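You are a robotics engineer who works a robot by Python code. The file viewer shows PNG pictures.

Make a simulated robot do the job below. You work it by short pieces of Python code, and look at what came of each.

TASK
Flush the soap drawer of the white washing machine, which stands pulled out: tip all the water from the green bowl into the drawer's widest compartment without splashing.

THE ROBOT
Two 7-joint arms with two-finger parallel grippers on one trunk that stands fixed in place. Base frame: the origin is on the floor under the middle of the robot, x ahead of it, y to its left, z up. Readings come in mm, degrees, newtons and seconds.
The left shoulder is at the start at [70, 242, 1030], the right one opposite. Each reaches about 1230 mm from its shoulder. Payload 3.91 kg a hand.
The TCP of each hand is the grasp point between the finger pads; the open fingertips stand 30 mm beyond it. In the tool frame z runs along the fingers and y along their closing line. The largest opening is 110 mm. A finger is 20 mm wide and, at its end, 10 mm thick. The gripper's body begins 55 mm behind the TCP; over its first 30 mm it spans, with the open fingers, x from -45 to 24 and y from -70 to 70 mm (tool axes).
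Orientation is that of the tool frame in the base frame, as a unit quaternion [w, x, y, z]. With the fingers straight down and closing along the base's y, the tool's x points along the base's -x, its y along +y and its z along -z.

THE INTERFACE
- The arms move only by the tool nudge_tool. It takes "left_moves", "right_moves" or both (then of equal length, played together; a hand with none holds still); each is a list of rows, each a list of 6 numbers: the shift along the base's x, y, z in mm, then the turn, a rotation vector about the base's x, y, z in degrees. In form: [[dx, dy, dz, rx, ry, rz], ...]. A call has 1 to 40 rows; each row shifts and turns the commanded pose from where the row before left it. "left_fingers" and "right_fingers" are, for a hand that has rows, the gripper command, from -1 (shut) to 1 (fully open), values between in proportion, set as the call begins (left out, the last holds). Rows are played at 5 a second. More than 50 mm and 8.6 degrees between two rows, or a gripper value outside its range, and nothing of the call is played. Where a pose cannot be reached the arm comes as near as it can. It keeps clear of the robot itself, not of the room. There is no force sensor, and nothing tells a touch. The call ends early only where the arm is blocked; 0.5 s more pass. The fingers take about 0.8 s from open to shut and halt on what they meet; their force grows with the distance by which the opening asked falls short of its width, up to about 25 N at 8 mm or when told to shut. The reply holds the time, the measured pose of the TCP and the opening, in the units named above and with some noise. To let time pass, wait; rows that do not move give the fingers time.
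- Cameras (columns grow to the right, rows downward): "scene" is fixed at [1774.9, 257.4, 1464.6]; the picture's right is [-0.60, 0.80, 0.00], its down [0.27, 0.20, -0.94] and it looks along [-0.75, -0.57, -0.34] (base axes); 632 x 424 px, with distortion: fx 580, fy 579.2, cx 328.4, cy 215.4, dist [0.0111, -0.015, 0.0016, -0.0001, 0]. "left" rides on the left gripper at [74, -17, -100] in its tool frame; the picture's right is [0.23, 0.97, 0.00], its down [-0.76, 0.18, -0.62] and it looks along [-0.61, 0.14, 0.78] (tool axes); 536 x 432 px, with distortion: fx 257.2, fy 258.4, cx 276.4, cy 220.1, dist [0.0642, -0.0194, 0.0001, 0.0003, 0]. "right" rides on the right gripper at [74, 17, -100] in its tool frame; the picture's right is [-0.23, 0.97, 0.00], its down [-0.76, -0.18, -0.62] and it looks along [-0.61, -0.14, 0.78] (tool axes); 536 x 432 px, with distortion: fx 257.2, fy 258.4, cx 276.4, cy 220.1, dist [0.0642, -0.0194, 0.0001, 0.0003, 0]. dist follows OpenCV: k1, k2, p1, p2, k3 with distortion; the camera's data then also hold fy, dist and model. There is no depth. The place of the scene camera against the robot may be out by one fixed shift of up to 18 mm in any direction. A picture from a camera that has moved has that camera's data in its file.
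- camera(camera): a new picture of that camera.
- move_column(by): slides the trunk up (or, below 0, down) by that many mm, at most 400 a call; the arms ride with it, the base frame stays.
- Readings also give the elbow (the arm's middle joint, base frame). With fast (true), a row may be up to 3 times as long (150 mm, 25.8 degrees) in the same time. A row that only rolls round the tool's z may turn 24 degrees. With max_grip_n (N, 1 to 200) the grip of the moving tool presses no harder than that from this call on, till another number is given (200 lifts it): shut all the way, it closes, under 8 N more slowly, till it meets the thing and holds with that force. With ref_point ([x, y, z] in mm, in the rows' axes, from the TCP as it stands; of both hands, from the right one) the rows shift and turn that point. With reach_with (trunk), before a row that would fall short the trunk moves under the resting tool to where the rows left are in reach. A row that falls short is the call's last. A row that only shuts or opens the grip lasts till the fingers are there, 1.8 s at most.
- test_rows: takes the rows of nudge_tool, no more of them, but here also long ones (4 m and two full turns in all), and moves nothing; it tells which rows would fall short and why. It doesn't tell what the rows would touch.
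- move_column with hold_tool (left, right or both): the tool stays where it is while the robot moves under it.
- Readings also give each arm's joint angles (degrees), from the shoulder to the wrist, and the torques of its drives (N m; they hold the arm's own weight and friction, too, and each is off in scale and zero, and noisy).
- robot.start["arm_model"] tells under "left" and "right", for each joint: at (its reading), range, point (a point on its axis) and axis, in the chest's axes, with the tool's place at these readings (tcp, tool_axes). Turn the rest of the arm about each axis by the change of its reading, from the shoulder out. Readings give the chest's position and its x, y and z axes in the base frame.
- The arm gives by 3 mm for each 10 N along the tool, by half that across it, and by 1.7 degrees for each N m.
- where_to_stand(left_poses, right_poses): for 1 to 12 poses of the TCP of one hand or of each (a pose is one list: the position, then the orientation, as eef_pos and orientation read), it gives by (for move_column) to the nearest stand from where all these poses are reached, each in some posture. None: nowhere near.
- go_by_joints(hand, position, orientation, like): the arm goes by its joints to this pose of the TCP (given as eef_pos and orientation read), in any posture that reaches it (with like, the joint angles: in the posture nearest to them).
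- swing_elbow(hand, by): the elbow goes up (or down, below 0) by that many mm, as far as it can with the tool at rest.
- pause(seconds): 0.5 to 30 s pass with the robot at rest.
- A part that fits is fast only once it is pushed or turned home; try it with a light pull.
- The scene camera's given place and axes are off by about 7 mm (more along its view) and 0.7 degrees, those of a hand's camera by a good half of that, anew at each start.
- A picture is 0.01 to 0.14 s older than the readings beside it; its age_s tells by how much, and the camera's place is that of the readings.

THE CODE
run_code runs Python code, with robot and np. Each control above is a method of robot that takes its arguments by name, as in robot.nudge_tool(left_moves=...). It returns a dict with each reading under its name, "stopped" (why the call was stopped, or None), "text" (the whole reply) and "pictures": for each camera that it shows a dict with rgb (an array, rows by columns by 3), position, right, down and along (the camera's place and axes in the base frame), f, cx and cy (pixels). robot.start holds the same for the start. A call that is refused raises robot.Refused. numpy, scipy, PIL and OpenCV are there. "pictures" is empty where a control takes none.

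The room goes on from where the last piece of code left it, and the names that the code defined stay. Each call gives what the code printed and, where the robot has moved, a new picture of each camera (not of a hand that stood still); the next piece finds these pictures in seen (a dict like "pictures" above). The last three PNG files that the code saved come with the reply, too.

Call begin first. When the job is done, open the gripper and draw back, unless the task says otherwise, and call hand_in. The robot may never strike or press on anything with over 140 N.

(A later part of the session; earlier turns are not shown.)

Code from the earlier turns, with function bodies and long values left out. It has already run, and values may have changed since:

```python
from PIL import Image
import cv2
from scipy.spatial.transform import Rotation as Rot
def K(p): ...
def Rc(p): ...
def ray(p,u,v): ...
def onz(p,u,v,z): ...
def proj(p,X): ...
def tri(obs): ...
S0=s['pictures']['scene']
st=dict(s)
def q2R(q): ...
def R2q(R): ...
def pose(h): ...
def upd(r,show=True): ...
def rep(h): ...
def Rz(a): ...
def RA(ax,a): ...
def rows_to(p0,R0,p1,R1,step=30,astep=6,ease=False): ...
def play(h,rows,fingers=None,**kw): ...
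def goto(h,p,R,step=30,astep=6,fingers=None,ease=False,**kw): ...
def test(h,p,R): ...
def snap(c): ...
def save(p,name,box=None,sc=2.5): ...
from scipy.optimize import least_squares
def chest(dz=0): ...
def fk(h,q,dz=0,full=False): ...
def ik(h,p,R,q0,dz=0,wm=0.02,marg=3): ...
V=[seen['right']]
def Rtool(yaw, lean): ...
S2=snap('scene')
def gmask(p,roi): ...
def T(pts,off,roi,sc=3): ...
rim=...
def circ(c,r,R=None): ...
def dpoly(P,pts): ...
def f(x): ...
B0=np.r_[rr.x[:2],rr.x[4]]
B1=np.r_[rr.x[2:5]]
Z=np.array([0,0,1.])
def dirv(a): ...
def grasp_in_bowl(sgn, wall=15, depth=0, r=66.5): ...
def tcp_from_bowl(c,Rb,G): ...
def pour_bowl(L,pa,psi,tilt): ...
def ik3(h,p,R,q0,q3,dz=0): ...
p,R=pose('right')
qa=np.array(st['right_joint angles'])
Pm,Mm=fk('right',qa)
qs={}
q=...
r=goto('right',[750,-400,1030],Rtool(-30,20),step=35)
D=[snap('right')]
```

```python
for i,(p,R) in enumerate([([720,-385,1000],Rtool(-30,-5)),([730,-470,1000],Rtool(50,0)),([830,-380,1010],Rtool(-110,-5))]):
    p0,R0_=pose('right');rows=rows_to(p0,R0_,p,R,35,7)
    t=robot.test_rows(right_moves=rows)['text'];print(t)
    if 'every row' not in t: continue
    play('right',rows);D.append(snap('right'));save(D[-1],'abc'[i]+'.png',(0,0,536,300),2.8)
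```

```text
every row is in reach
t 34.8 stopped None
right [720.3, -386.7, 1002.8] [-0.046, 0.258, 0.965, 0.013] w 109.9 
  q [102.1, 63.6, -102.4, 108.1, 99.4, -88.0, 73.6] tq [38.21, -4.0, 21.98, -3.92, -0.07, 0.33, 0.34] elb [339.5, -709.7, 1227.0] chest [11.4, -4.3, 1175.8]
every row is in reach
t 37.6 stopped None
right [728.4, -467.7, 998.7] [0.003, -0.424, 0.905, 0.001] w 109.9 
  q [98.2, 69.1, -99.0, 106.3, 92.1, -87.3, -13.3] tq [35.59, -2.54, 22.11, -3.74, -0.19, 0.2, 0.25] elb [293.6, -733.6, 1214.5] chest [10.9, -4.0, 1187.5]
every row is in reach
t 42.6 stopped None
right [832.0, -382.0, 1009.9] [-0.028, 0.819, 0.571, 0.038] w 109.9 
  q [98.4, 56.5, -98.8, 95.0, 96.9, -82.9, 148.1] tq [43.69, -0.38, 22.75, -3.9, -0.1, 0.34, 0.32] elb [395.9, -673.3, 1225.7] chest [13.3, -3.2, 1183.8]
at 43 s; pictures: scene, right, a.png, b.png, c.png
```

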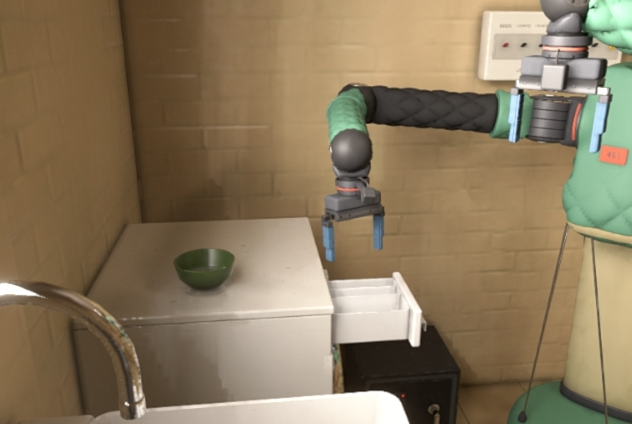

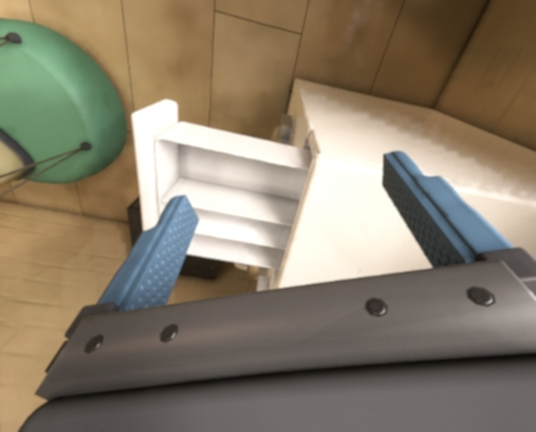

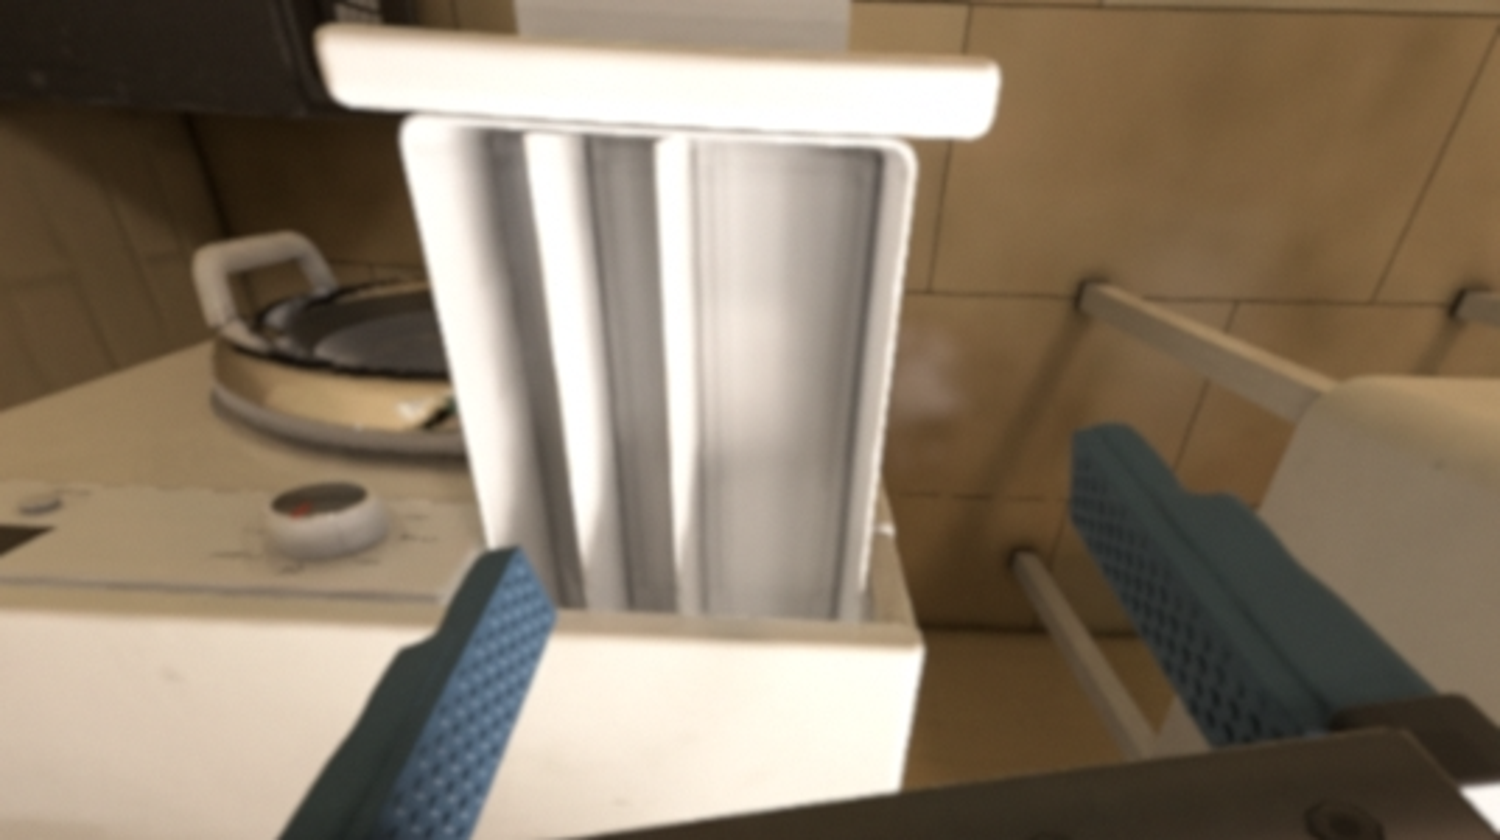

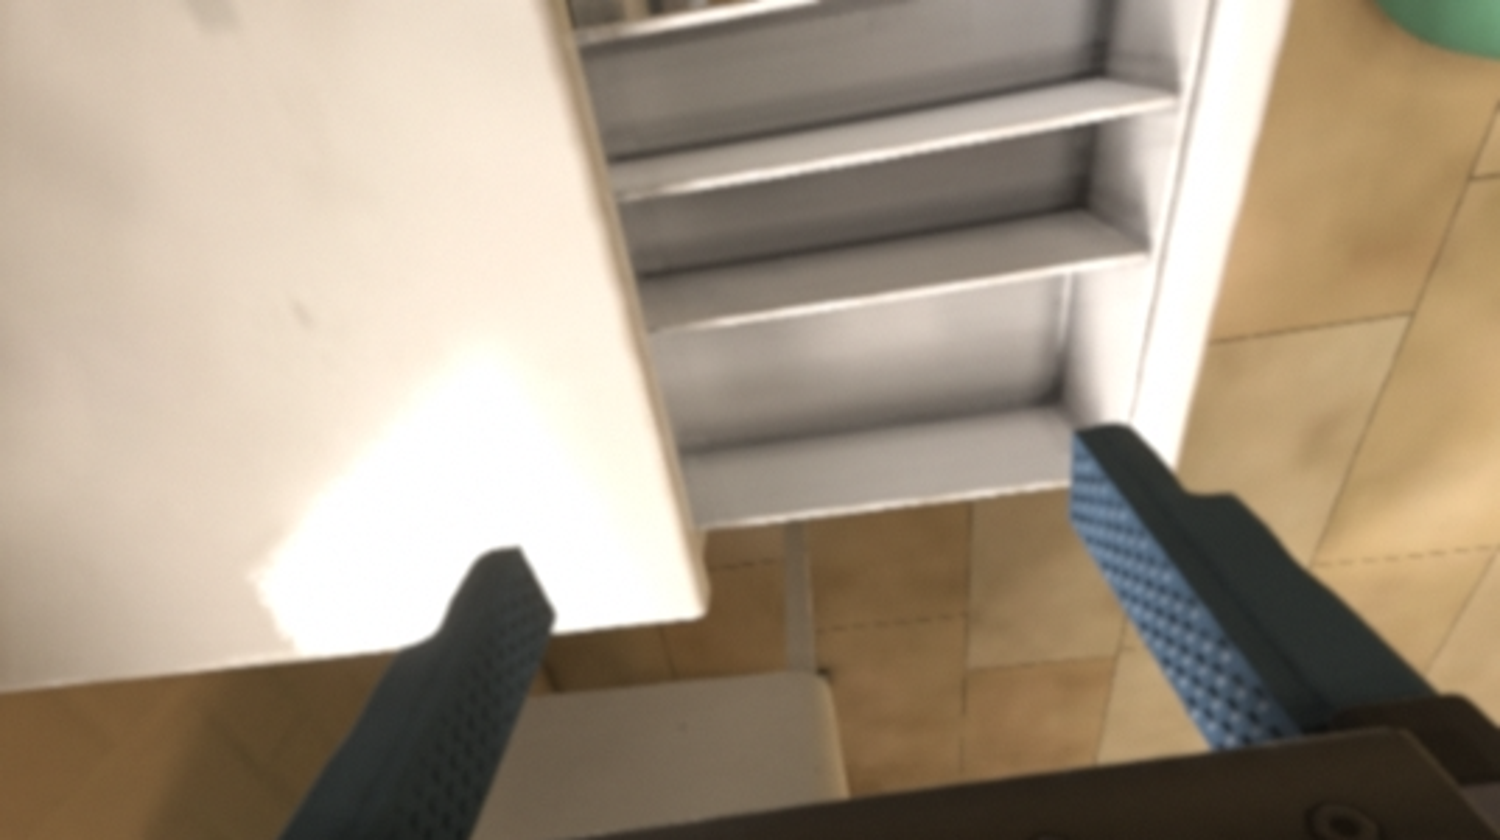

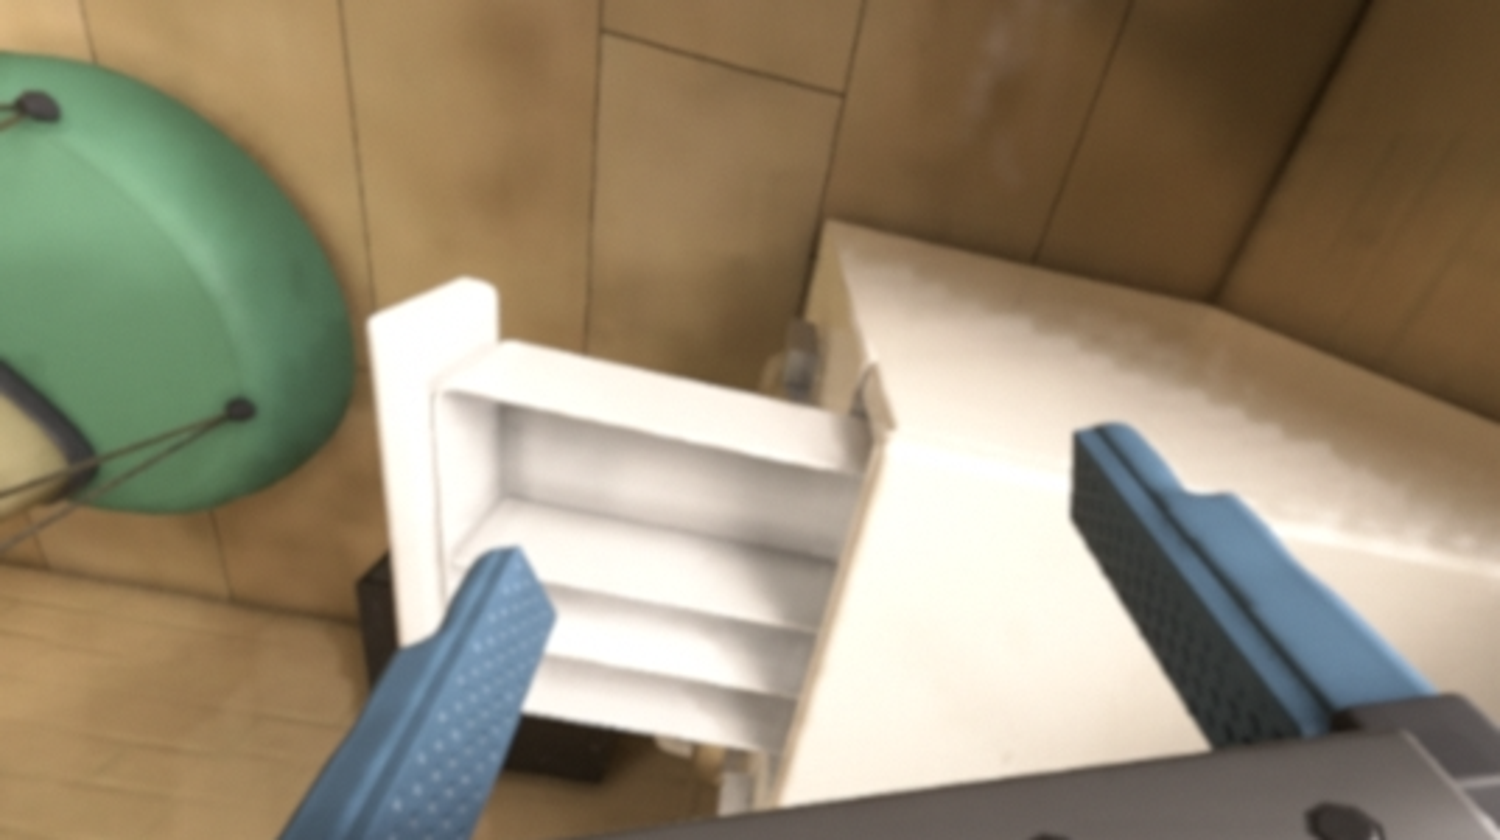

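```python
def C28(p): return (np.array(p,float)+.5)/2.8-.5
obs=[]
def add(p,kind,d,conv=C28):
    for k,v in d.items(): obs.append((p,kind,k,conv(v)))
add(D[0],'r',dict(tf=[(100,337),(500,342),(850,340)],tl=[(860,350),(830,520),(790,780)],tb=[(780,787),(690,791),(250,824)],w0=[(817,10),(808,160),(803,240)],w1=[(528,10),(555,160),(578,260)],w2=[(378,10),(420,130),(465,260)],w3=[(230,10),(290,140),(350,255)]))
add(D[1],'r',dict(tf=[(50,612),(400,624),(700,640),(910,645)],tl=[(922,655),(905,785)],w0=[(912,180),(893,350),(872,540)],w1=[(660,150),(667,350),(677,540)],w2=[(530,150),(555,350),(580,540)],w3=[(407,150),(447,350),(485,530)],fw=[(450,118),(650,128),(880,140)],po=[(340,30),(660,42),(985,62)]))
add(D[2],'r',dict(tf=[(545,20),(610,260),(695,590)],tl=[(20,690),(340,652),(690,615)],w0=[(720,526),(900,505),(1060,486)],w1=[(660,329),(900,292),(1140,256)],w2=[(630,197),(900,145),(1165,102)],w3=[(590,40),(700,18),(800,2)],fw=[(1205,20),(1165,220),(1130,410)],po=[(1287,10),(1235,240),(1180,460)]))
add(D[3],'r',dict(tf=[(888,450),(835,630),(783,795)],w0=[(460,390),(650,430),(850,472)],w1=[(560,584),(700,610),(810,632)],w2=[(560,655),(680,676),(790,696)],w3=[(530,712),(650,733),(770,752)],fw=[(437,400),(440,500),(445,590)],po=[(372,330),(385,480),(400,640)]))
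add(S0,'s',dict(tf=[(836,2),(882,170),(930,345)],tl=[(930,348),(500,372),(150,396)],tb=[(108,20),(20,185)],w0=[(940,378),(1080,370),(1220,360)],w1=[(935,310),(1060,302),(1190,294)],w2=[(925,278),(1050,270),(1175,263)],w3=[(920,243),(1040,238),(1165,233)],po=[(1197,210),(1285,362)]),lambda v:T(v,(0,0),(100,220),4))
add(V[5],'r',dict(tl=[(935,5),(770,310),(580,652)],tb=[(570,658),(300,638),(20,608)]),lambda v:T(v,(0,0),(120,0),3))
add(V[6],'r',dict(tl=[(1060,5),(800,385),(562,730)],tb=[(550,736),(300,727),(20,720)]),lambda v:T(v,(0,0),(120,0),3))
rimS=[(S0,0,T([(121,210),(160,176),(220,152),(280,144),(340,154),(378,183),(350,217),(270,243),(190,246),(140,236)],(0,0),(100,220),4)),
      (S2,1,T([(519,316),(560,275),(630,248),(700,241),(780,253),(823,287),(790,330),(700,355),(620,360),(550,347)],(0,0),(70,200),5))]
def corr(p,c):
    q=dict(p);R=Rc(p);q['position']=p['position']+R.T@c[:3];R2=Rot.from_rotvec(np.radians(c[3:])).as_matrix().T@R
    q['right'],q['down'],q['along']=R2;return q
def lines(x):
    ox,oy,yaw,zt,zr,u0,u1,u2,u3,nf,npo,zp,dep=x[:13];n=dirv(yaw);u=dirv(yaw+90);O=np.array([ox,oy,0])
    P=lambda a,b,z:O+u*a+n*b+Z*z
    return dict(tf=(P(0,0,zt),P(600,0,zt)),tl=(P(0,0,zt),P(0,-dep,zt)),tb=(P(0,-dep,zt),P(600,-dep,zt)),w0=(P(u0,0,zr),P(u0,nf,zr)),w1=(P(u1,0,zr),P(u1,nf,zr)),w2=(P(u2,0,zr),P(u2,nf,zr)),w3=(P(u3,0,zr),P(u3,nf,zr)),fw=(P(u0,nf,zr),P(u3,nf,zr)),po=(P(u0-15,npo,zp),P(u3+15,npo,zp)))
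def lres(p,AB,pts):
    A,B=AB;nn=np.cross(A-p['position'],B-p['position']);nn/=np.linalg.norm(nn)
    return np.array([ray(p,*x)[1]@nn*p['f'] for x in pts])
def cres(p,c,r,pts):
    return dpoly(proj(p,circ(c,r)),pts)
def f(x):
    Ls=lines(x);cr=x[19:25];cs=x[25:31];out=[]
    for p,kind,k,pts in obs: out.append(lres(corr(p,cr if kind=='r' else cs),Ls[k],pts))
    cen=[[*x[13:15],x[17]],[*x[15:17],x[17]]]
    for i,pts in rim.items(): out.append(.6*cres(corr(V[i],cr),cen[i>2],x[18],pts))
    for p,i,pts in rimS: out.append(.6*cres(corr(p,cs),cen[i],x[18],pts))
    out+=[cr/np.array([3,3,3,.4,.4,.4]),cs/np.array([10,10,12,.6,.6,.6])]
    return np.concatenate(out)
x0=np.r_[865,-420,134,852,820,20,90,130,175,140,165,835,540,B0[:2],B1[:2],923,68,np.zeros(12)]
rr=least_squares(f,x0,loss='soft_l1');X=rr.x
np.set_printoptions(precision=2,suppress=True)
print(X[:13],X[13:19],X[19:25],X[25:],np.std(rr.fun),sep='\n')
print(np.sqrt(np.diag(np.linalg.inv(rr.jac.T@rr.jac))))
CR=X[19:25];CS=X[25:31]
def draw(p,polys,sc=2.8,box=None,col=(255,0,0)):
    im=cv2.resize(p['rgb'],None,fx=sc,fy=sc,interpolation=cv2.INTER_CUBIC)
    for P in polys:
        P=np.array(P,float)
        if len(P)==2: P=np.linspace(P[0],P[1],30)
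        c=(P-p['position'])@Rc(p).T;ok=(c[:,2]>10)&(np.hypot(c[:,0],c[:,1])<1.5*c[:,2])
        if ok.sum()<2: continue
        uv=((proj(p,P[ok])+.5)*sc-.5);cv2.polylines(im,[np.int32(np.round(uv*16))],False,col,1,cv2.LINE_AA,4)
    if box: im=im[int(box[1]*sc):int(box[3]*sc),int(box[0]*sc):int(box[2]*sc)]
    return Image.fromarray(im)
for i in (1,2,3): draw(corr(D[i],CR),list(lines(X).values()),box=(0,0,536,300)).save(' abc'[i]+'.png')
```

```text
[ 845.73 -423.98  135.03  852.    822.86   25.28  111.74  154.45  195.15
  181.67  202.08  828.16  546.81]
[1038.13 -756.26  947.47 -721.25  921.34   68.19]
[-3.58 -1.29 -1.3  -0.03 -0.09 -0.16]
[ 8.77 -2.45 17.09  0.43 -0.2  -0.64]
0.7101552952250407
[0.96 0.61 0.16 2.3  3.3  1.08 1.25 1.48 1.8  1.5  1.84 4.06 2.35 0.94
 0.88 1.13 0.83 1.76 0.51 1.2  1.61 1.19 0.17 0.2  0.13 7.96 7.5  6.11
 0.31 0.31 0.23]
at 43 s; pictures: a.png, b.png, c.png
```

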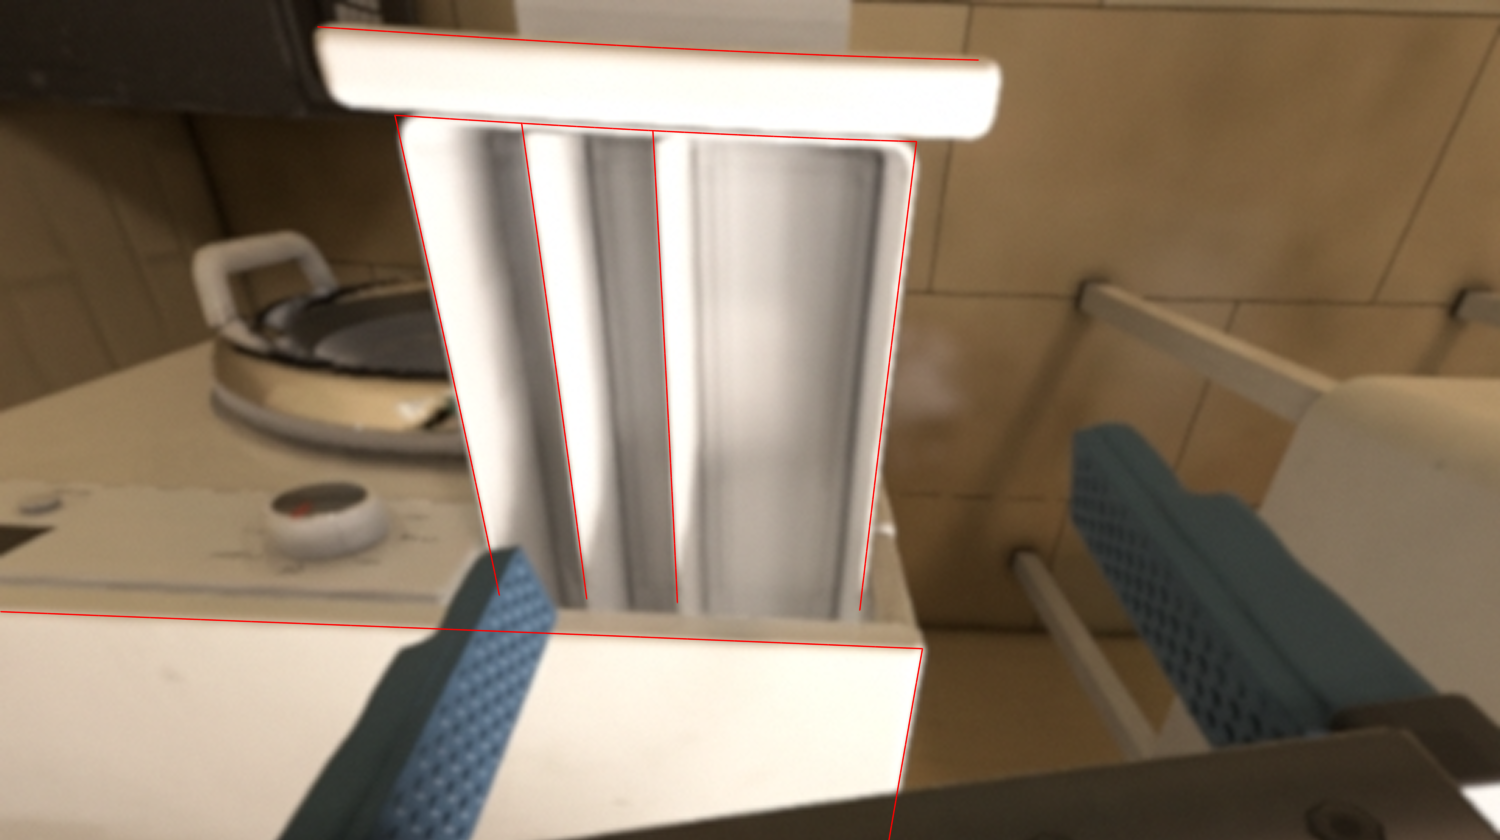

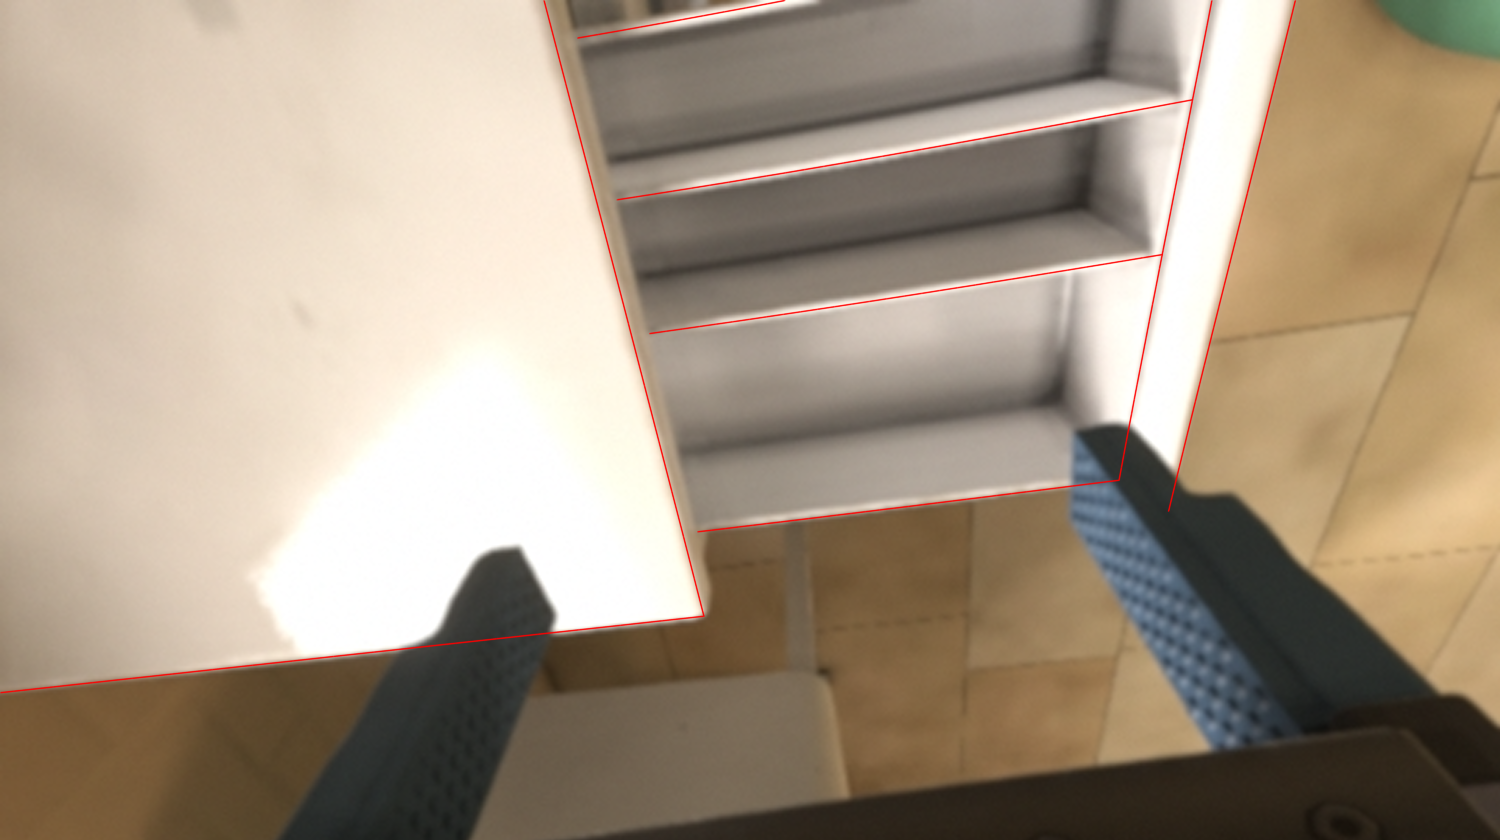

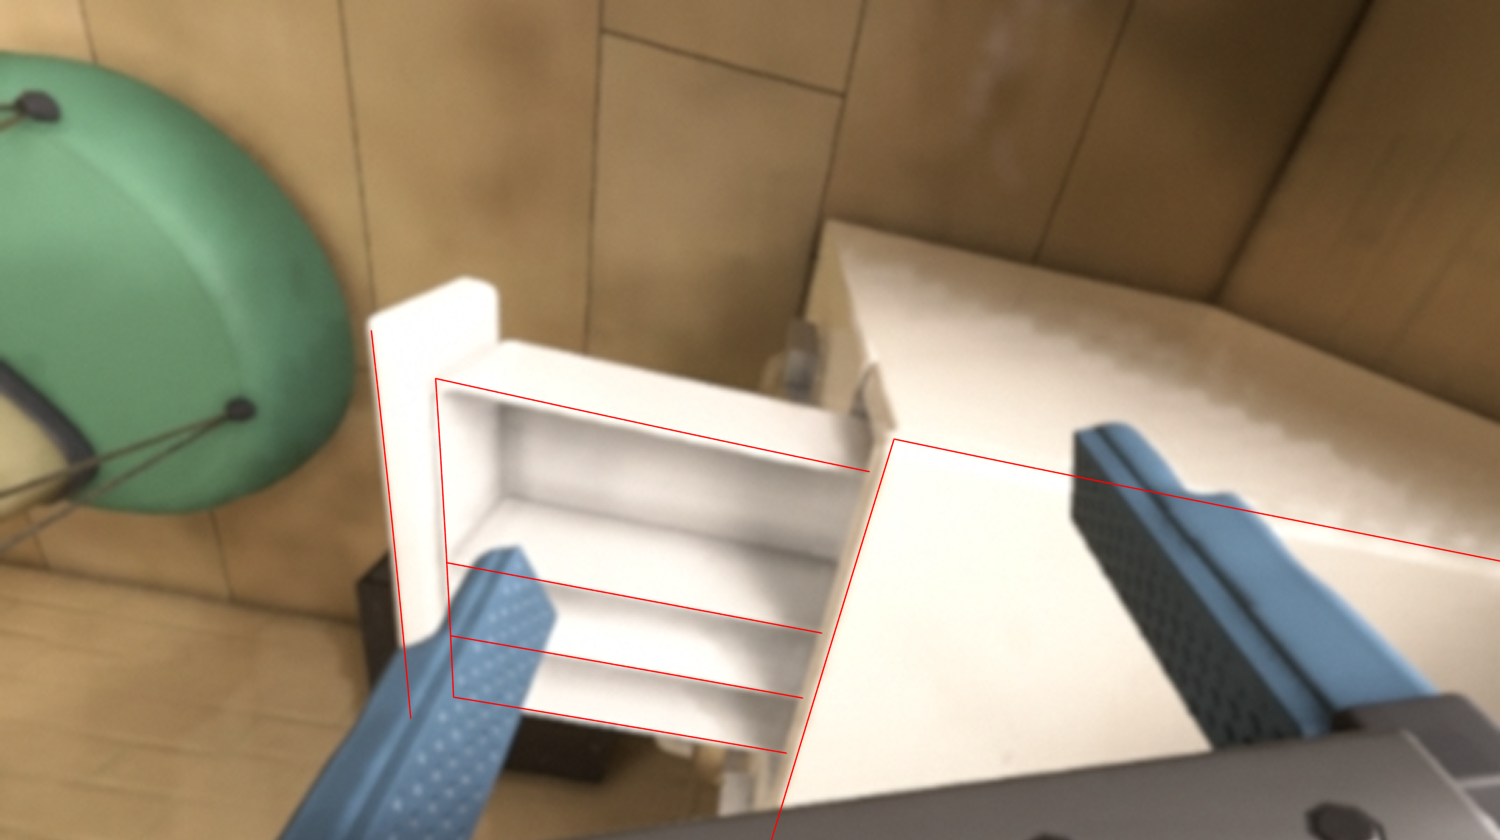

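```python
O=np.array([X[0],X[1],0]);N=dirv(X[2]);U=dirv(X[2]+90);ZT=X[3];ZR=X[4]
B0=np.r_[X[13:15],X[17]];B1=np.r_[X[15:17],X[17]];RB=X[18]
def M(u,n,z): return O+U*u+N*n+Z*z
def toM(p): p=np.array(p)-O;return np.stack([p@U,p@N,p@Z],-1)
def hull(p,c,prof,R=None):
    R=R or Rot.identity()
    P=np.vstack([circ(c+R.apply([0,0,z]),r,R)[::4] for r,z in prof]);uv=proj(p,P)
    from scipy.spatial import ConvexHull
    h=uv[ConvexHull(uv).vertices];return np.vstack([h,h[:1]])
sil3=T([(75,660),(80,540),(88,440),(130,335),(230,210),(700,45),(800,63),(870,78),(950,140),(1010,245),(1060,335)],(0,0),(236,0),4)
rim3=T([(76,685),(120,722),(220,735),(400,710),(560,672),(780,602),(950,530),(1060,468),(1103,412),(1040,378),(920,372),(700,405),(500,460),(300,535),(160,597)],(0,0),(236,0),4)
sil6=T([(330,455),(370,412),(450,390),(530,408),(580,455)],(0,0),(120,0),3)
sil1=T([(660,280),(720,232),(800,211),(870,228),(915,265)],(0,0),(0,0),2.5)
silS=T([(530,350),(548,392),(580,418),(620,442),(675,452),(730,440),(770,408),(800,375),(813,330)],(0,0),(70,200),5)
sil0=T([(530,705),(580,672),(620,664),(665,675),(695,700),(705,730)],(0,0),(0,0),2.8)
def f(x):
    prof=[(RB,0),(x[0],x[1]),(x[2],ZT-B1[2])];R=Rot.from_rotvec(np.radians([x[6],x[7],0]))
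    p3=corr(V[3],CR)
    return np.r_[.5*dpoly(hull(p3,x[3:6],prof,R),sil3),.5*dpoly(proj(p3,circ(x[3:6],RB,R)),rim3),dpoly(hull(corr(V[6],CR),B1,prof),sil6),dpoly(hull(corr(V[1],CR),B0,prof),sil1),dpoly(hull(corr(S2,CS),B1,prof),silS),dpoly(hull(corr(D[0],CR),B1,prof),sil0)]
rr=least_squares(f,np.r_[58,-38,30,B1,0,0]);print(rr.x,rr.fun)
x=rr.x;PROF=[(RB,0),(x[0],x[1]),(x[2],ZT-B1[2])];print('wall',np.degrees(np.arctan2(RB-x[0],-x[1])))
R=Rot.from_rotvec(np.radians([x[6],x[7],0]))
draw(corr(V[3],CR),[circ(x[3:6]+R.apply([0,0,z]),r,R) for r,z in PROF],4,(236,0,536,200)).save('a.png')
# water edge
wat={5:T([(330,260),(345,320),(380,360),(470,392),(550,365),(595,305),(606,240),(585,170),(530,120),(470,110),(400,135),(350,190)],(0,0),(120,0),3),6:T([(327,505),(345,545),(390,575),(450,583),(520,565),(560,530),(575,490)],(0,0),(120,0),3),
 2:T([(300,150),(288,240),(305,330),(350,405),(430,460),(540,480),(650,455),(760,380),(820,280),(838,180),(815,80)],(0,0),(150,0),4)}
rw=least_squares(lambda x:np.concatenate([cres(corr(V[i],CR),[*(B0 if i<3 else B1)[:2],x[0]],x[1],p) for i,p in wat.items()]),[880,52]);print(rw.x,rw.fun)
for i,p in wat.items():
    print(i,least_squares(lambda x:cres(corr(V[i],CR),[*(B0 if i<3 else B1)[:2],x[0]],x[1],p),[880,52]).x)
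```

```text
[  59.37  -37.17   25.15  951.4  -724.96  920.18   -0.28    0.36] [ 0.23 -0.03  0.23 -0.33 -1.11 -0.54  0.87  0.97 -0.52 -0.33 -0.02 -0.53
 -0.16  0.73  0.29 -0.03 -0.29 -0.38  0.04  0.22 -0.51  0.16  0.43  0.15
 -0.32  0.33  1.12 -1.33 -1.44  0.23  1.68 -0.51  0.31  0.22  0.42 -1.91
 -0.94 -0.42 -0.1  -0.22  1.32  0.55  0.36  1.12  0.7   1.43  0.91  1.39
 -2.06 -1.19 -0.68]
wall 13.35676640202462
[883.03  51.26] [ 0.07  0.25 -0.73 -0.37  0.8   0.82  0.69  0.85  0.76 -0.57 -1.9  -1.63
  1.32  0.57  0.25 -0.31 -0.4  -0.58  0.28  0.57  0.75  0.79  0.55 -0.79
 -1.55 -1.08  0.88  1.03  0.45 -1.59]
5 [884.    51.14]
6 [881.55  52.4 ]
2 [882.47  51.43]
at 43 s; pictures: a.png
```

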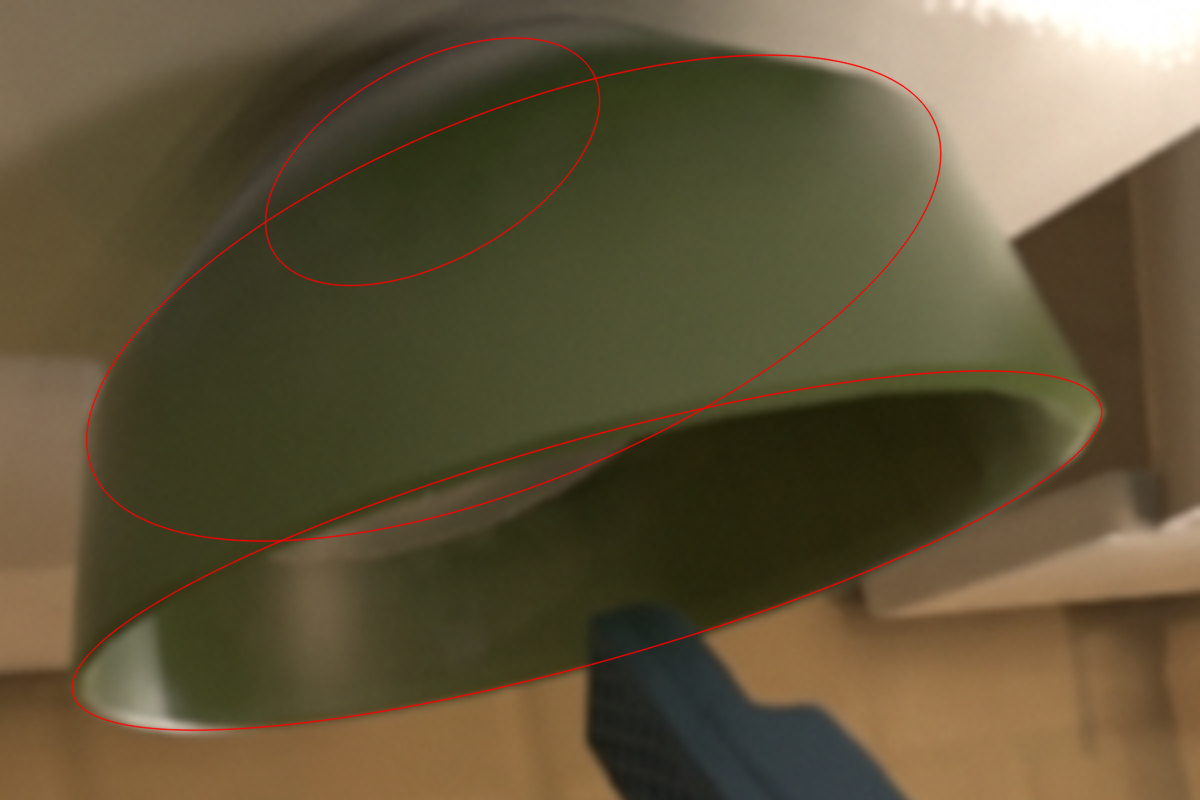

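```python
# water model
g=np.mgrid[-65:65.1:1.5,-65:65.1:1.5,-66:0.1:1.0].reshape(3,-1).T
rin=np.interp(g[:,2],[-65,-36,0],[23,55.5,64.5],left=0);Wp=g[np.hypot(g[:,0],g[:,1])<rin];dv=1.5*1.5/1000
V0=(Wp[:,2]<-38).sum()*dv;print('vol',V0)
def cap(t):
    t=np.radians(t);h=-(Wp[:,0]-64.5)*np.sin(t)+Wp[:,2]*np.cos(t);return (h<0).sum()*dv
print([(t,round(cap(t))) for t in range(20,90,5)])
G=grasp_in_bowl(1,13.4,-1,66.2)
zz=np.linspace(0,ZT-B1[2],20)
bowlpts=np.vstack([circ([0,0,z],np.interp(-z,[0,37.2,69.3],[RB,59.4,29]))[::10] for z in zz]+[circ([0,0,zz[-1]],r)[::20] for r in (10,20)])
def boxpts(x0,x1,y0,y1,z0,z1): return np.mgrid[x0:x1:5j,y0:y1:7j,z0:z1:6j].reshape(3,-1).T
handpts=np.vstack([boxpts(-10,10,-20,20,-55,30),boxpts(-45,24,-70,70,-85,-55),boxpts(-45,45,-70,70,-140,-85),boxpts(50,100,-10,45,-130,-80),boxpts(-45,45,-45,45,-240,-140)])
boxes=dict(mach=([-3,-550,0],[600,4,ZT]),w0=([24,0,750],[28,182,ZR]),w1=([109,0,750],[113,182,ZR]),w2=([152,0,750],[156,182,ZR]),w3=([193,0,750],[197,182,ZR]),panel=([3,179,735],[215,203,835]),handle=([40,200,740],[180,235,815]))
def clear(P):
    m=toM(P);o={}
    for k,(a,b) in boxes.items(): o[k]=np.linalg.norm(np.maximum(np.maximum(np.array(a)-m,m-np.array(b)),0),axis=1).min()
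    k=min(o,key=o.get);return k,round(float(o[k]),1)
PA=140;PSI=135
def lip(t): return M(68,np.interp(t,[0,35,60,85],[125,118,105,92]),np.interp(t,[0,20,35,50,65,80],[935,895,868,848,836,831]))
for t in range(0,111,10):
    c,Rb=pour_bowl(lip(t),PA,PSI,t);p,R=tcp_from_bowl(c,Rb,G)
    print(t,toM(lip(t)),clear(c+Rb.apply(bowlpts)),clear(p+R.apply(handpts)),p)
```

```text
vol 126.11474999999999
[(20, 288), (25, 231), (30, 181), (35, 136), (40, 98), (45, 68), (50, 43), (55, 25), (60, 13), (65, 6), (70, 2), (75, 0), (80, 0), (85, 0)]
0 [ 68. 125. 935.] ('mach', 26.9) ('mach', 50.2) [ 767.27 -493.76  935.97]
10 [ 68. 123. 915.] ('mach', 16.3) ('mach', 51.0) [ 767.22 -493.94  935.96]
20 [ 68. 121. 895.] ('mach', 10.9) ('mach', 51.9) [ 764.53 -491.91  935.3 ]
30 [ 68. 119. 877.] ('mach', 9.0) ('mach', 52.7) [ 759.32 -487.77  935.43]
40 [ 68.   115.4  861.33] ('mach', 8.2) ('mach', 54.4) [ 752.94 -482.82  936.11]
50 [ 68.  110.2 848. ] ('mach', 7.8) ('mach', 56.7) [ 745.66 -477.3   936.85]
60 [ 68. 105. 840.] ('mach', 10.4) ('mach', 63.0) [ 736.66 -470.34  940.23]
70 [ 68.    99.8  834.33] ('mach', 13.1) ('mach', 70.8) [ 726.35 -462.27  942.89]
80 [ 68.   94.6 831. ] ('mach', 16.3) ('panel', 57.6) [ 715.14 -453.46  944.59]
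90 [ 68.  92. 831.] ('w0', 18.3) ('panel', 43.0) [ 701.65 -442.43  946.17]
100 [ 68.  92. 831.] ('w0', 18.2) ('panel', 27.0) [ 686.34 -429.58  944.25]
110 [ 68.  92. 831.] ('w0', 17.9) ('panel', 8.0) [ 671.52 -417.15  938.89]
at 43 s; pictures: none, as the robot has not moved
```

```python
AZ=185
gp,gR=tcp_from_bowl(B1,Rz(AZ),G);zt=gR.apply([0,0,1]);print(gp,zt,gR.apply([1,0,0]))
p0,R0_=pose('right');mid=np.array([830,-540,1070.]);Rm=Rtool(-10,0);pre=gp-zt*130
rows=rows_to(p0,R0_,mid,Rm,35,7)+rows_to(mid,Rm,pre,gR,35,7)
t=robot.test_rows(right_moves=rows)['text'];print(t)
if 'every row' in t:
    play('right',rows,fingers=-0.3)
    P1=snap('right');draw(corr(P1,CR),[circ(B1,RB),[gp-[0,0,3],gp]],box=(0,0,536,330)).save('a.png')
```

```text
[ 881.29 -727.04  922.31] [ 0.23  0.02 -0.97] [ 0.09 -1.   -0.  ]
every row is in reach
t 49.2 stopped None
right [848.8, -729.3, 1048.9] [-0.086, 0.733, -0.671, 0.075] w 38.6 
  q [96.1, 69.5, -92.4, 74.7, 91.0, -80.1, -89.9] tq [38.61, -3.27, 21.77, -3.18, -0.11, 0.63, 0.38] elb [294.5, -736.5, 1212.7] chest [11.7, -4.4, 1188.7]
at 49 s; pictures: scene, right, a.png
```

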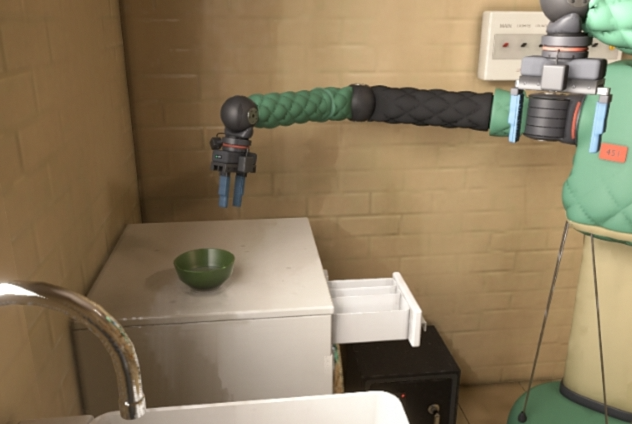

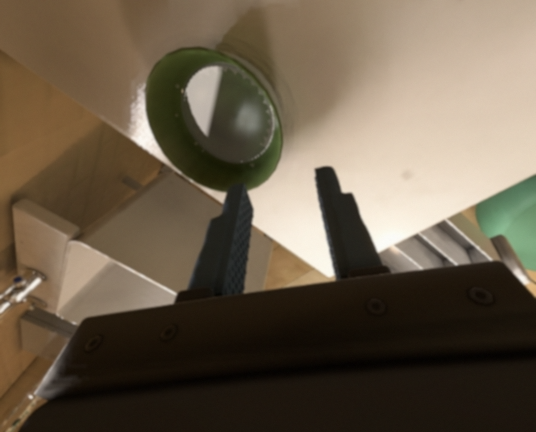

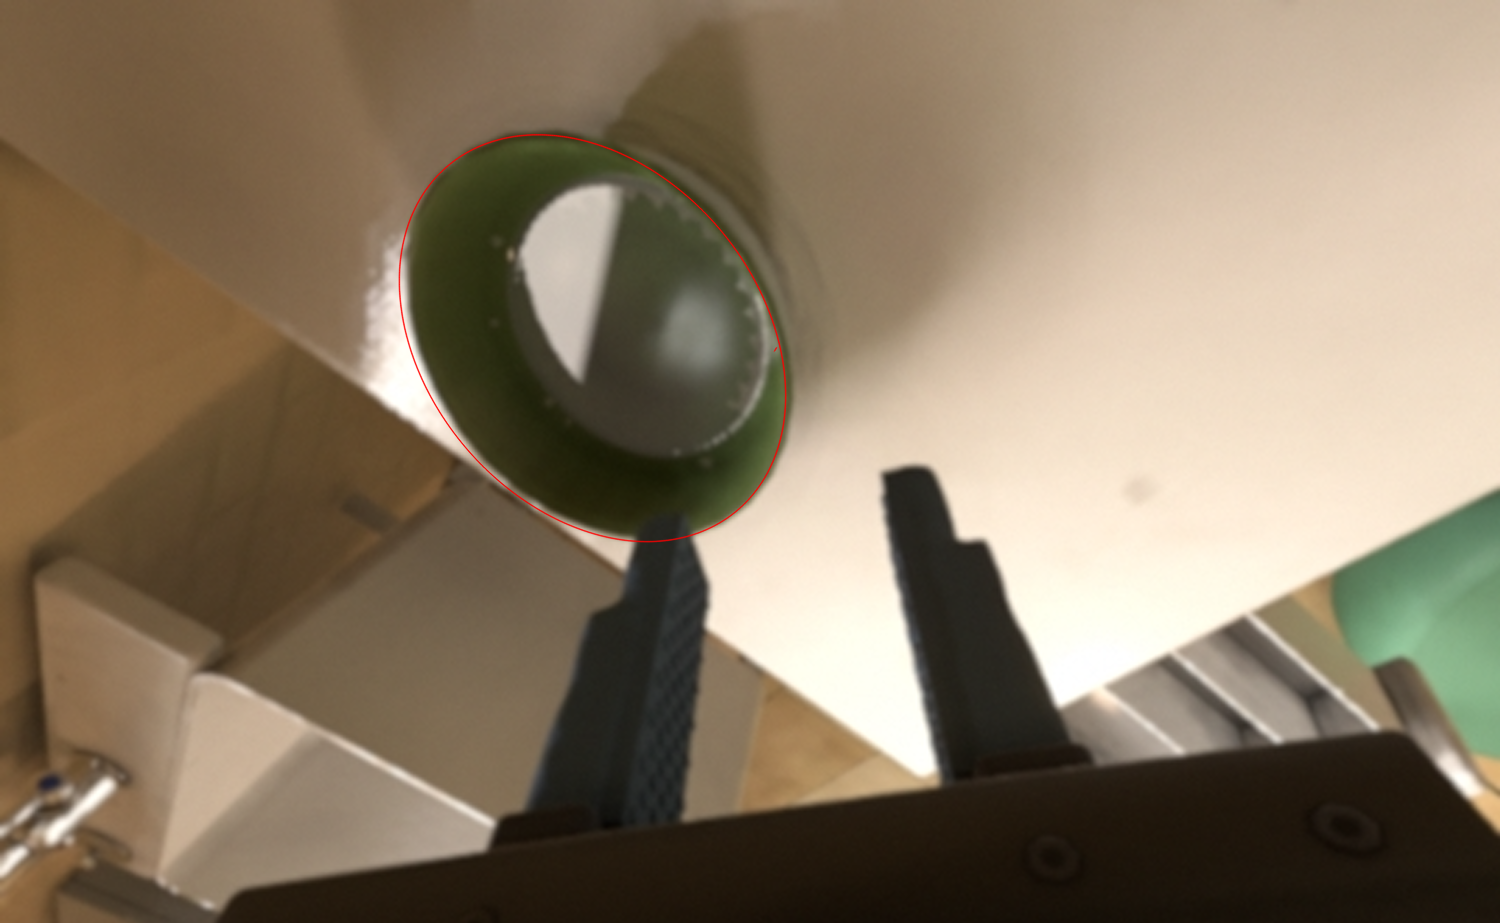

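```python
PA=143;PSI=135
def lip(t): return M(65,np.interp(t,[0,35,50,65,85],[135,128,118,106,92]),np.interp(t,[0,20,35,50,65,80,90,100],[940,898,869,850,839,833,833,836]))
def pourpose(t): return tcp_from_bowl(*pour_bowl(lip(t),PA,PSI,t),G)
for t in range(0,101,10):
    c,Rb=pour_bowl(lip(t),PA,PSI,t);p,R=tcp_from_bowl(c,Rb,G)
    print(t,clear(c+Rb.apply(bowlpts)),clear(p+R.apply(handpts)))
def chain(ps):
    p0,R0_=pose('right');rows=[]
    for p,R in ps:
        rows.append([float(v) for v in np.r_[p-p0,np.degrees((R*R0_.inv()).as_rotvec())]]);p0,R0_=p,R
    return rows
up=np.array([0,0,40.])
ps=[(gp,gR),(gp+up,gR),(pourpose(0)[0]+[0,0,20],pourpose(0)[1])]+[pourpose(t) for t in range(0,101,10)]
print(robot.test_rows(right_moves=chain(ps))['text'])
bp,bR=tcp_from_bowl(B0,Rz(AZ),G)
print(robot.test_rows(right_moves=chain(ps+[pourpose(t) for t in (80,60,40,20,0)]+[(bp+up,bR),(bp,bR),(bp-zt*80,bR)]))['text'])
```

```text
0 ('mach', 37.9) ('mach', 55.2)
10 ('mach', 26.9) ('mach', 55.0)
20 ('mach', 18.9) ('mach', 55.1)
30 ('mach', 15.8) ('mach', 55.8)
40 ('mach', 14.9) ('mach', 58.1)
50 ('mach', 14.4) ('mach', 61.4)
60 ('mach', 15.2) ('mach', 67.2)
70 ('mach', 16.1) ('mach', 73.7)
80 ('mach', 18.0) ('panel', 60.1)
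90 ('w0', 18.6) ('panel', 45.5)
100 ('w0', 21.3) ('panel', 32.0)
every row is in reach
every row is in reach
at 49 s; pictures: scene
```

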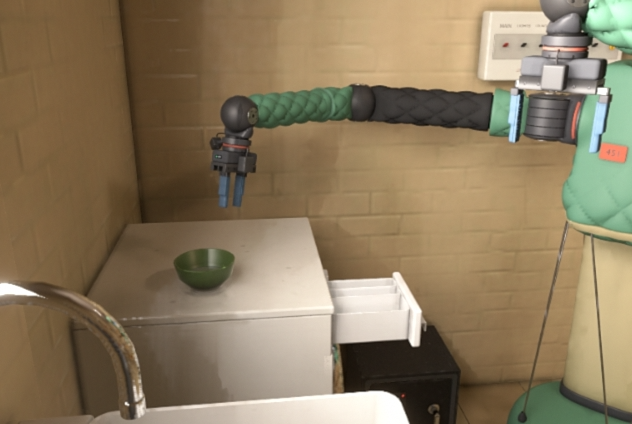

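```python
Xs,e=tri([(corr(S0,CS),388,392),(corr(D[2],CR),*C28((820,678))),(corr(D[1],CR),*C28((1350,380)))]);print(Xs,toM(Xs),e)
p0,R0_=pose('left');print(p0)
m1=np.array([860,-120,1150.]);Ra=Rtool(110,0);tp=M(-130,130,1000);Rb_=Rtool(215,25);print(tp)
rowsL=rows_to(p0,R0_,m1,Ra,35,7)+rows_to(m1,Ra,tp,Rb_,35,7)
print(len(rowsL),robot.test_rows(left_moves=rowsL)['text'])
```

```text
[ 918.5  -246.45  747.39] [-177.03   73.99  747.39] [13.7, 39.9, 29.4]
[ 849.5   -2.2 1296.7]
[ 845.64 -240.14 1000.  ]
32 every row is in reach
at 49 s; pictures: scene
```

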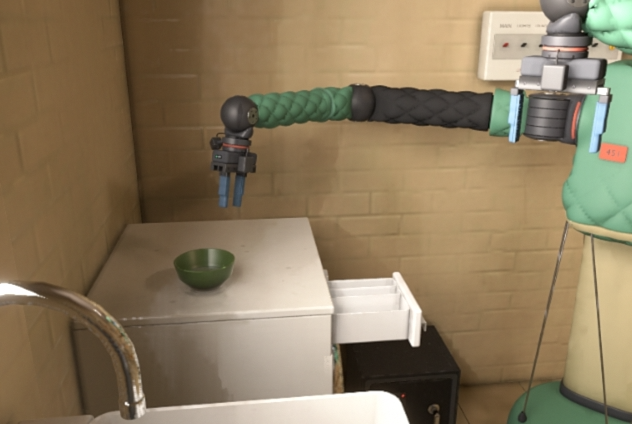

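```python
Xs,e=tri([(corr(S0,CS),388,392),(corr(D[2],CR),*C28((820,678)))]);print(Xs,toM(Xs),e)
play('left',rowsL);rep('right')
```

```text
[ 910.66 -265.83  740.71] [-157.77   65.84  740.71] [24.4, 24.4]
t 56.5 stopped None
left [843.6, -241.2, 1001.9] [0.064, 0.931, 0.293, -0.207] w 110.0 
  q [95.5, 1.3, -100.7, 61.2, -55.1, 82.1, 90.3] tq [58.77, 2.33, 16.97, -3.57, 0.4, 0.19, 0.2] elb [610.8, 219.1, 1235.0] chest [13.6, -7.7, 1190.0]
right [848.5, -729.3, 1049.2] [-0.086, 0.732, -0.672, 0.077] w 38.6 
  q [96.1, 69.6, -92.4, 75.0, 90.8, -80.1, -89.5] tq [37.62, -1.58, 21.74, -3.13, -0.21, 0.38, 0.46] elb [294.9, -738.0, 1213.5] chest [13.6, -7.7, 1190.0]
at 57 s; pictures: scene, left
```

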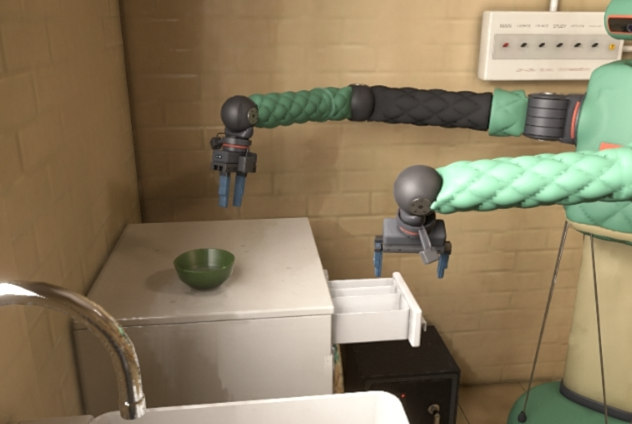

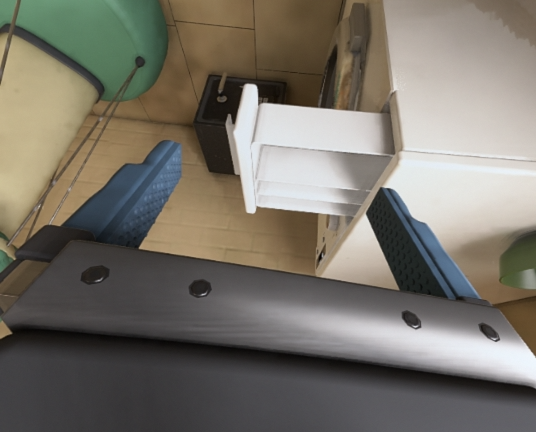

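```python
goto('left',M(-85,150,1010),Rtool(213,5))
LV=snap('left');draw(LV,list(lines(X).values()),3.5,(130,40,480,290)).save('a.png')
h=np.array([0,0,50.])
p,R=pourpose(0);goto('right',p+h,R,step=30,astep=6)
for t in range(10,101,10):
    p,R=pourpose(t);p0,R0_=pose('right')
    r=upd(robot.nudge_tool(right_moves=rows_to(p0,R0_,p+h,R,10,2)),False)
    p1,R1=pose('right');print(t,r['stopped'],p1-p-h,np.degrees((R1*R.inv()).as_rotvec()),st['right_joint angles'],st['right_elbow'],st['chest position'][2])
    if r['stopped']: break
```

```text
t 58.4 stopped None
left [802.2, -256.5, 1008.5] [0.015, 0.958, 0.282, -0.044] w 110.0 
  q [104.3, 0.0, -107.3, 73.5, -66.1, 76.4, 100.9] tq [54.65, 6.48, 17.36, -6.81, -0.01, 0.17, 0.24] elb [597.8, 205.2, 1302.6] chest [12.2, -7.5, 1177.7]
t 62.0 stopped None
right [767.9, -481.4, 990.5] [-0.115, 0.991, 0.07, -0.008] w 38.6 
  q [90.7, 67.9, -90.5, 97.2, 102.1, -85.0, -159.4] tq [37.35, 2.66, 22.79, -3.51, 0.18, 0.4, 0.34] elb [306.5, -727.2, 1184.7] chest [11.8, -5.5, 1183.1]
10 None [ 2.22 -0.16  0.94] [0.07 0.13 0.28] [91.0, 69.2, -90.5, 101.5, 93.0, -81.1, -157.0] [297.4, -734.5, 1186.6] 1183.1
20 None [1.59 0.73 1.1 ] [ 0.23 -0.08 -0.38] [90.8, 70.9, -90.9, 106.9, 82.5, -77.2, -152.5] [278.8, -739.5, 1186.1] 1182.8
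30 None [-2.33 -0.65  0.11] [ 0.1  -0.06  0.29] [90.2, 72.5, -91.6, 112.3, 71.1, -74.7, -148.3] [267.7, -745.2, 1180.8] 1182.8
40 None [-0.39  0.29 -0.74] [-0.28  0.45  0.2 ] [89.5, 73.3, -92.3, 116.7, 59.2, -73.9, -143.3] [258.4, -747.8, 1181.1] 1182.8
50 None [0.33 0.39 0.75] [ 0.14 -0.26 -0.4 ] [89.1, 74.1, -94.3, 121.0, 46.0, -73.3, -137.1] [255.8, -752.6, 1182.1] 1184.5
60 None [-0.32  0.69 -1.19] [ 0.09 -0.04  0.43] [87.4, 74.8, -95.2, 124.8, 33.1, -74.4, -132.8] [246.0, -755.8, 1175.0] 1184.5
70 None [ 1.16 -2.2   0.64] [ 0.11 -0.06 -0.36] [85.5, 74.8, -96.2, 127.5, 20.1, -77.3, -128.4] [247.0, -754.6, 1162.8] 1184.5
80 None [-0.67  0.85 -0.09] [-0.07  0.05  0.27] [83.1, 74.5, -97.8, 130.0, 6.8, -80.6, -125.3] [249.6, -751.8, 1159.0] 1184.5
90 None [-1.86 -0.32  1.23] [ 0.12 -0.01 -0.1 ] [80.6, 73.9, -99.4, 131.8, -6.3, -85.4, -122.8] [253.8, -752.7, 1149.6] 1184.5
100 None [2.3  2.95 0.55] [-0.27 -0.07 -0.01] [78.9, 72.3, -102.6, 132.5, -19.6, -90.8, -121.5] [264.5, -747.2, 1138.8] 1185.9
at 78 s; pictures: scene, right, left, a.png
```

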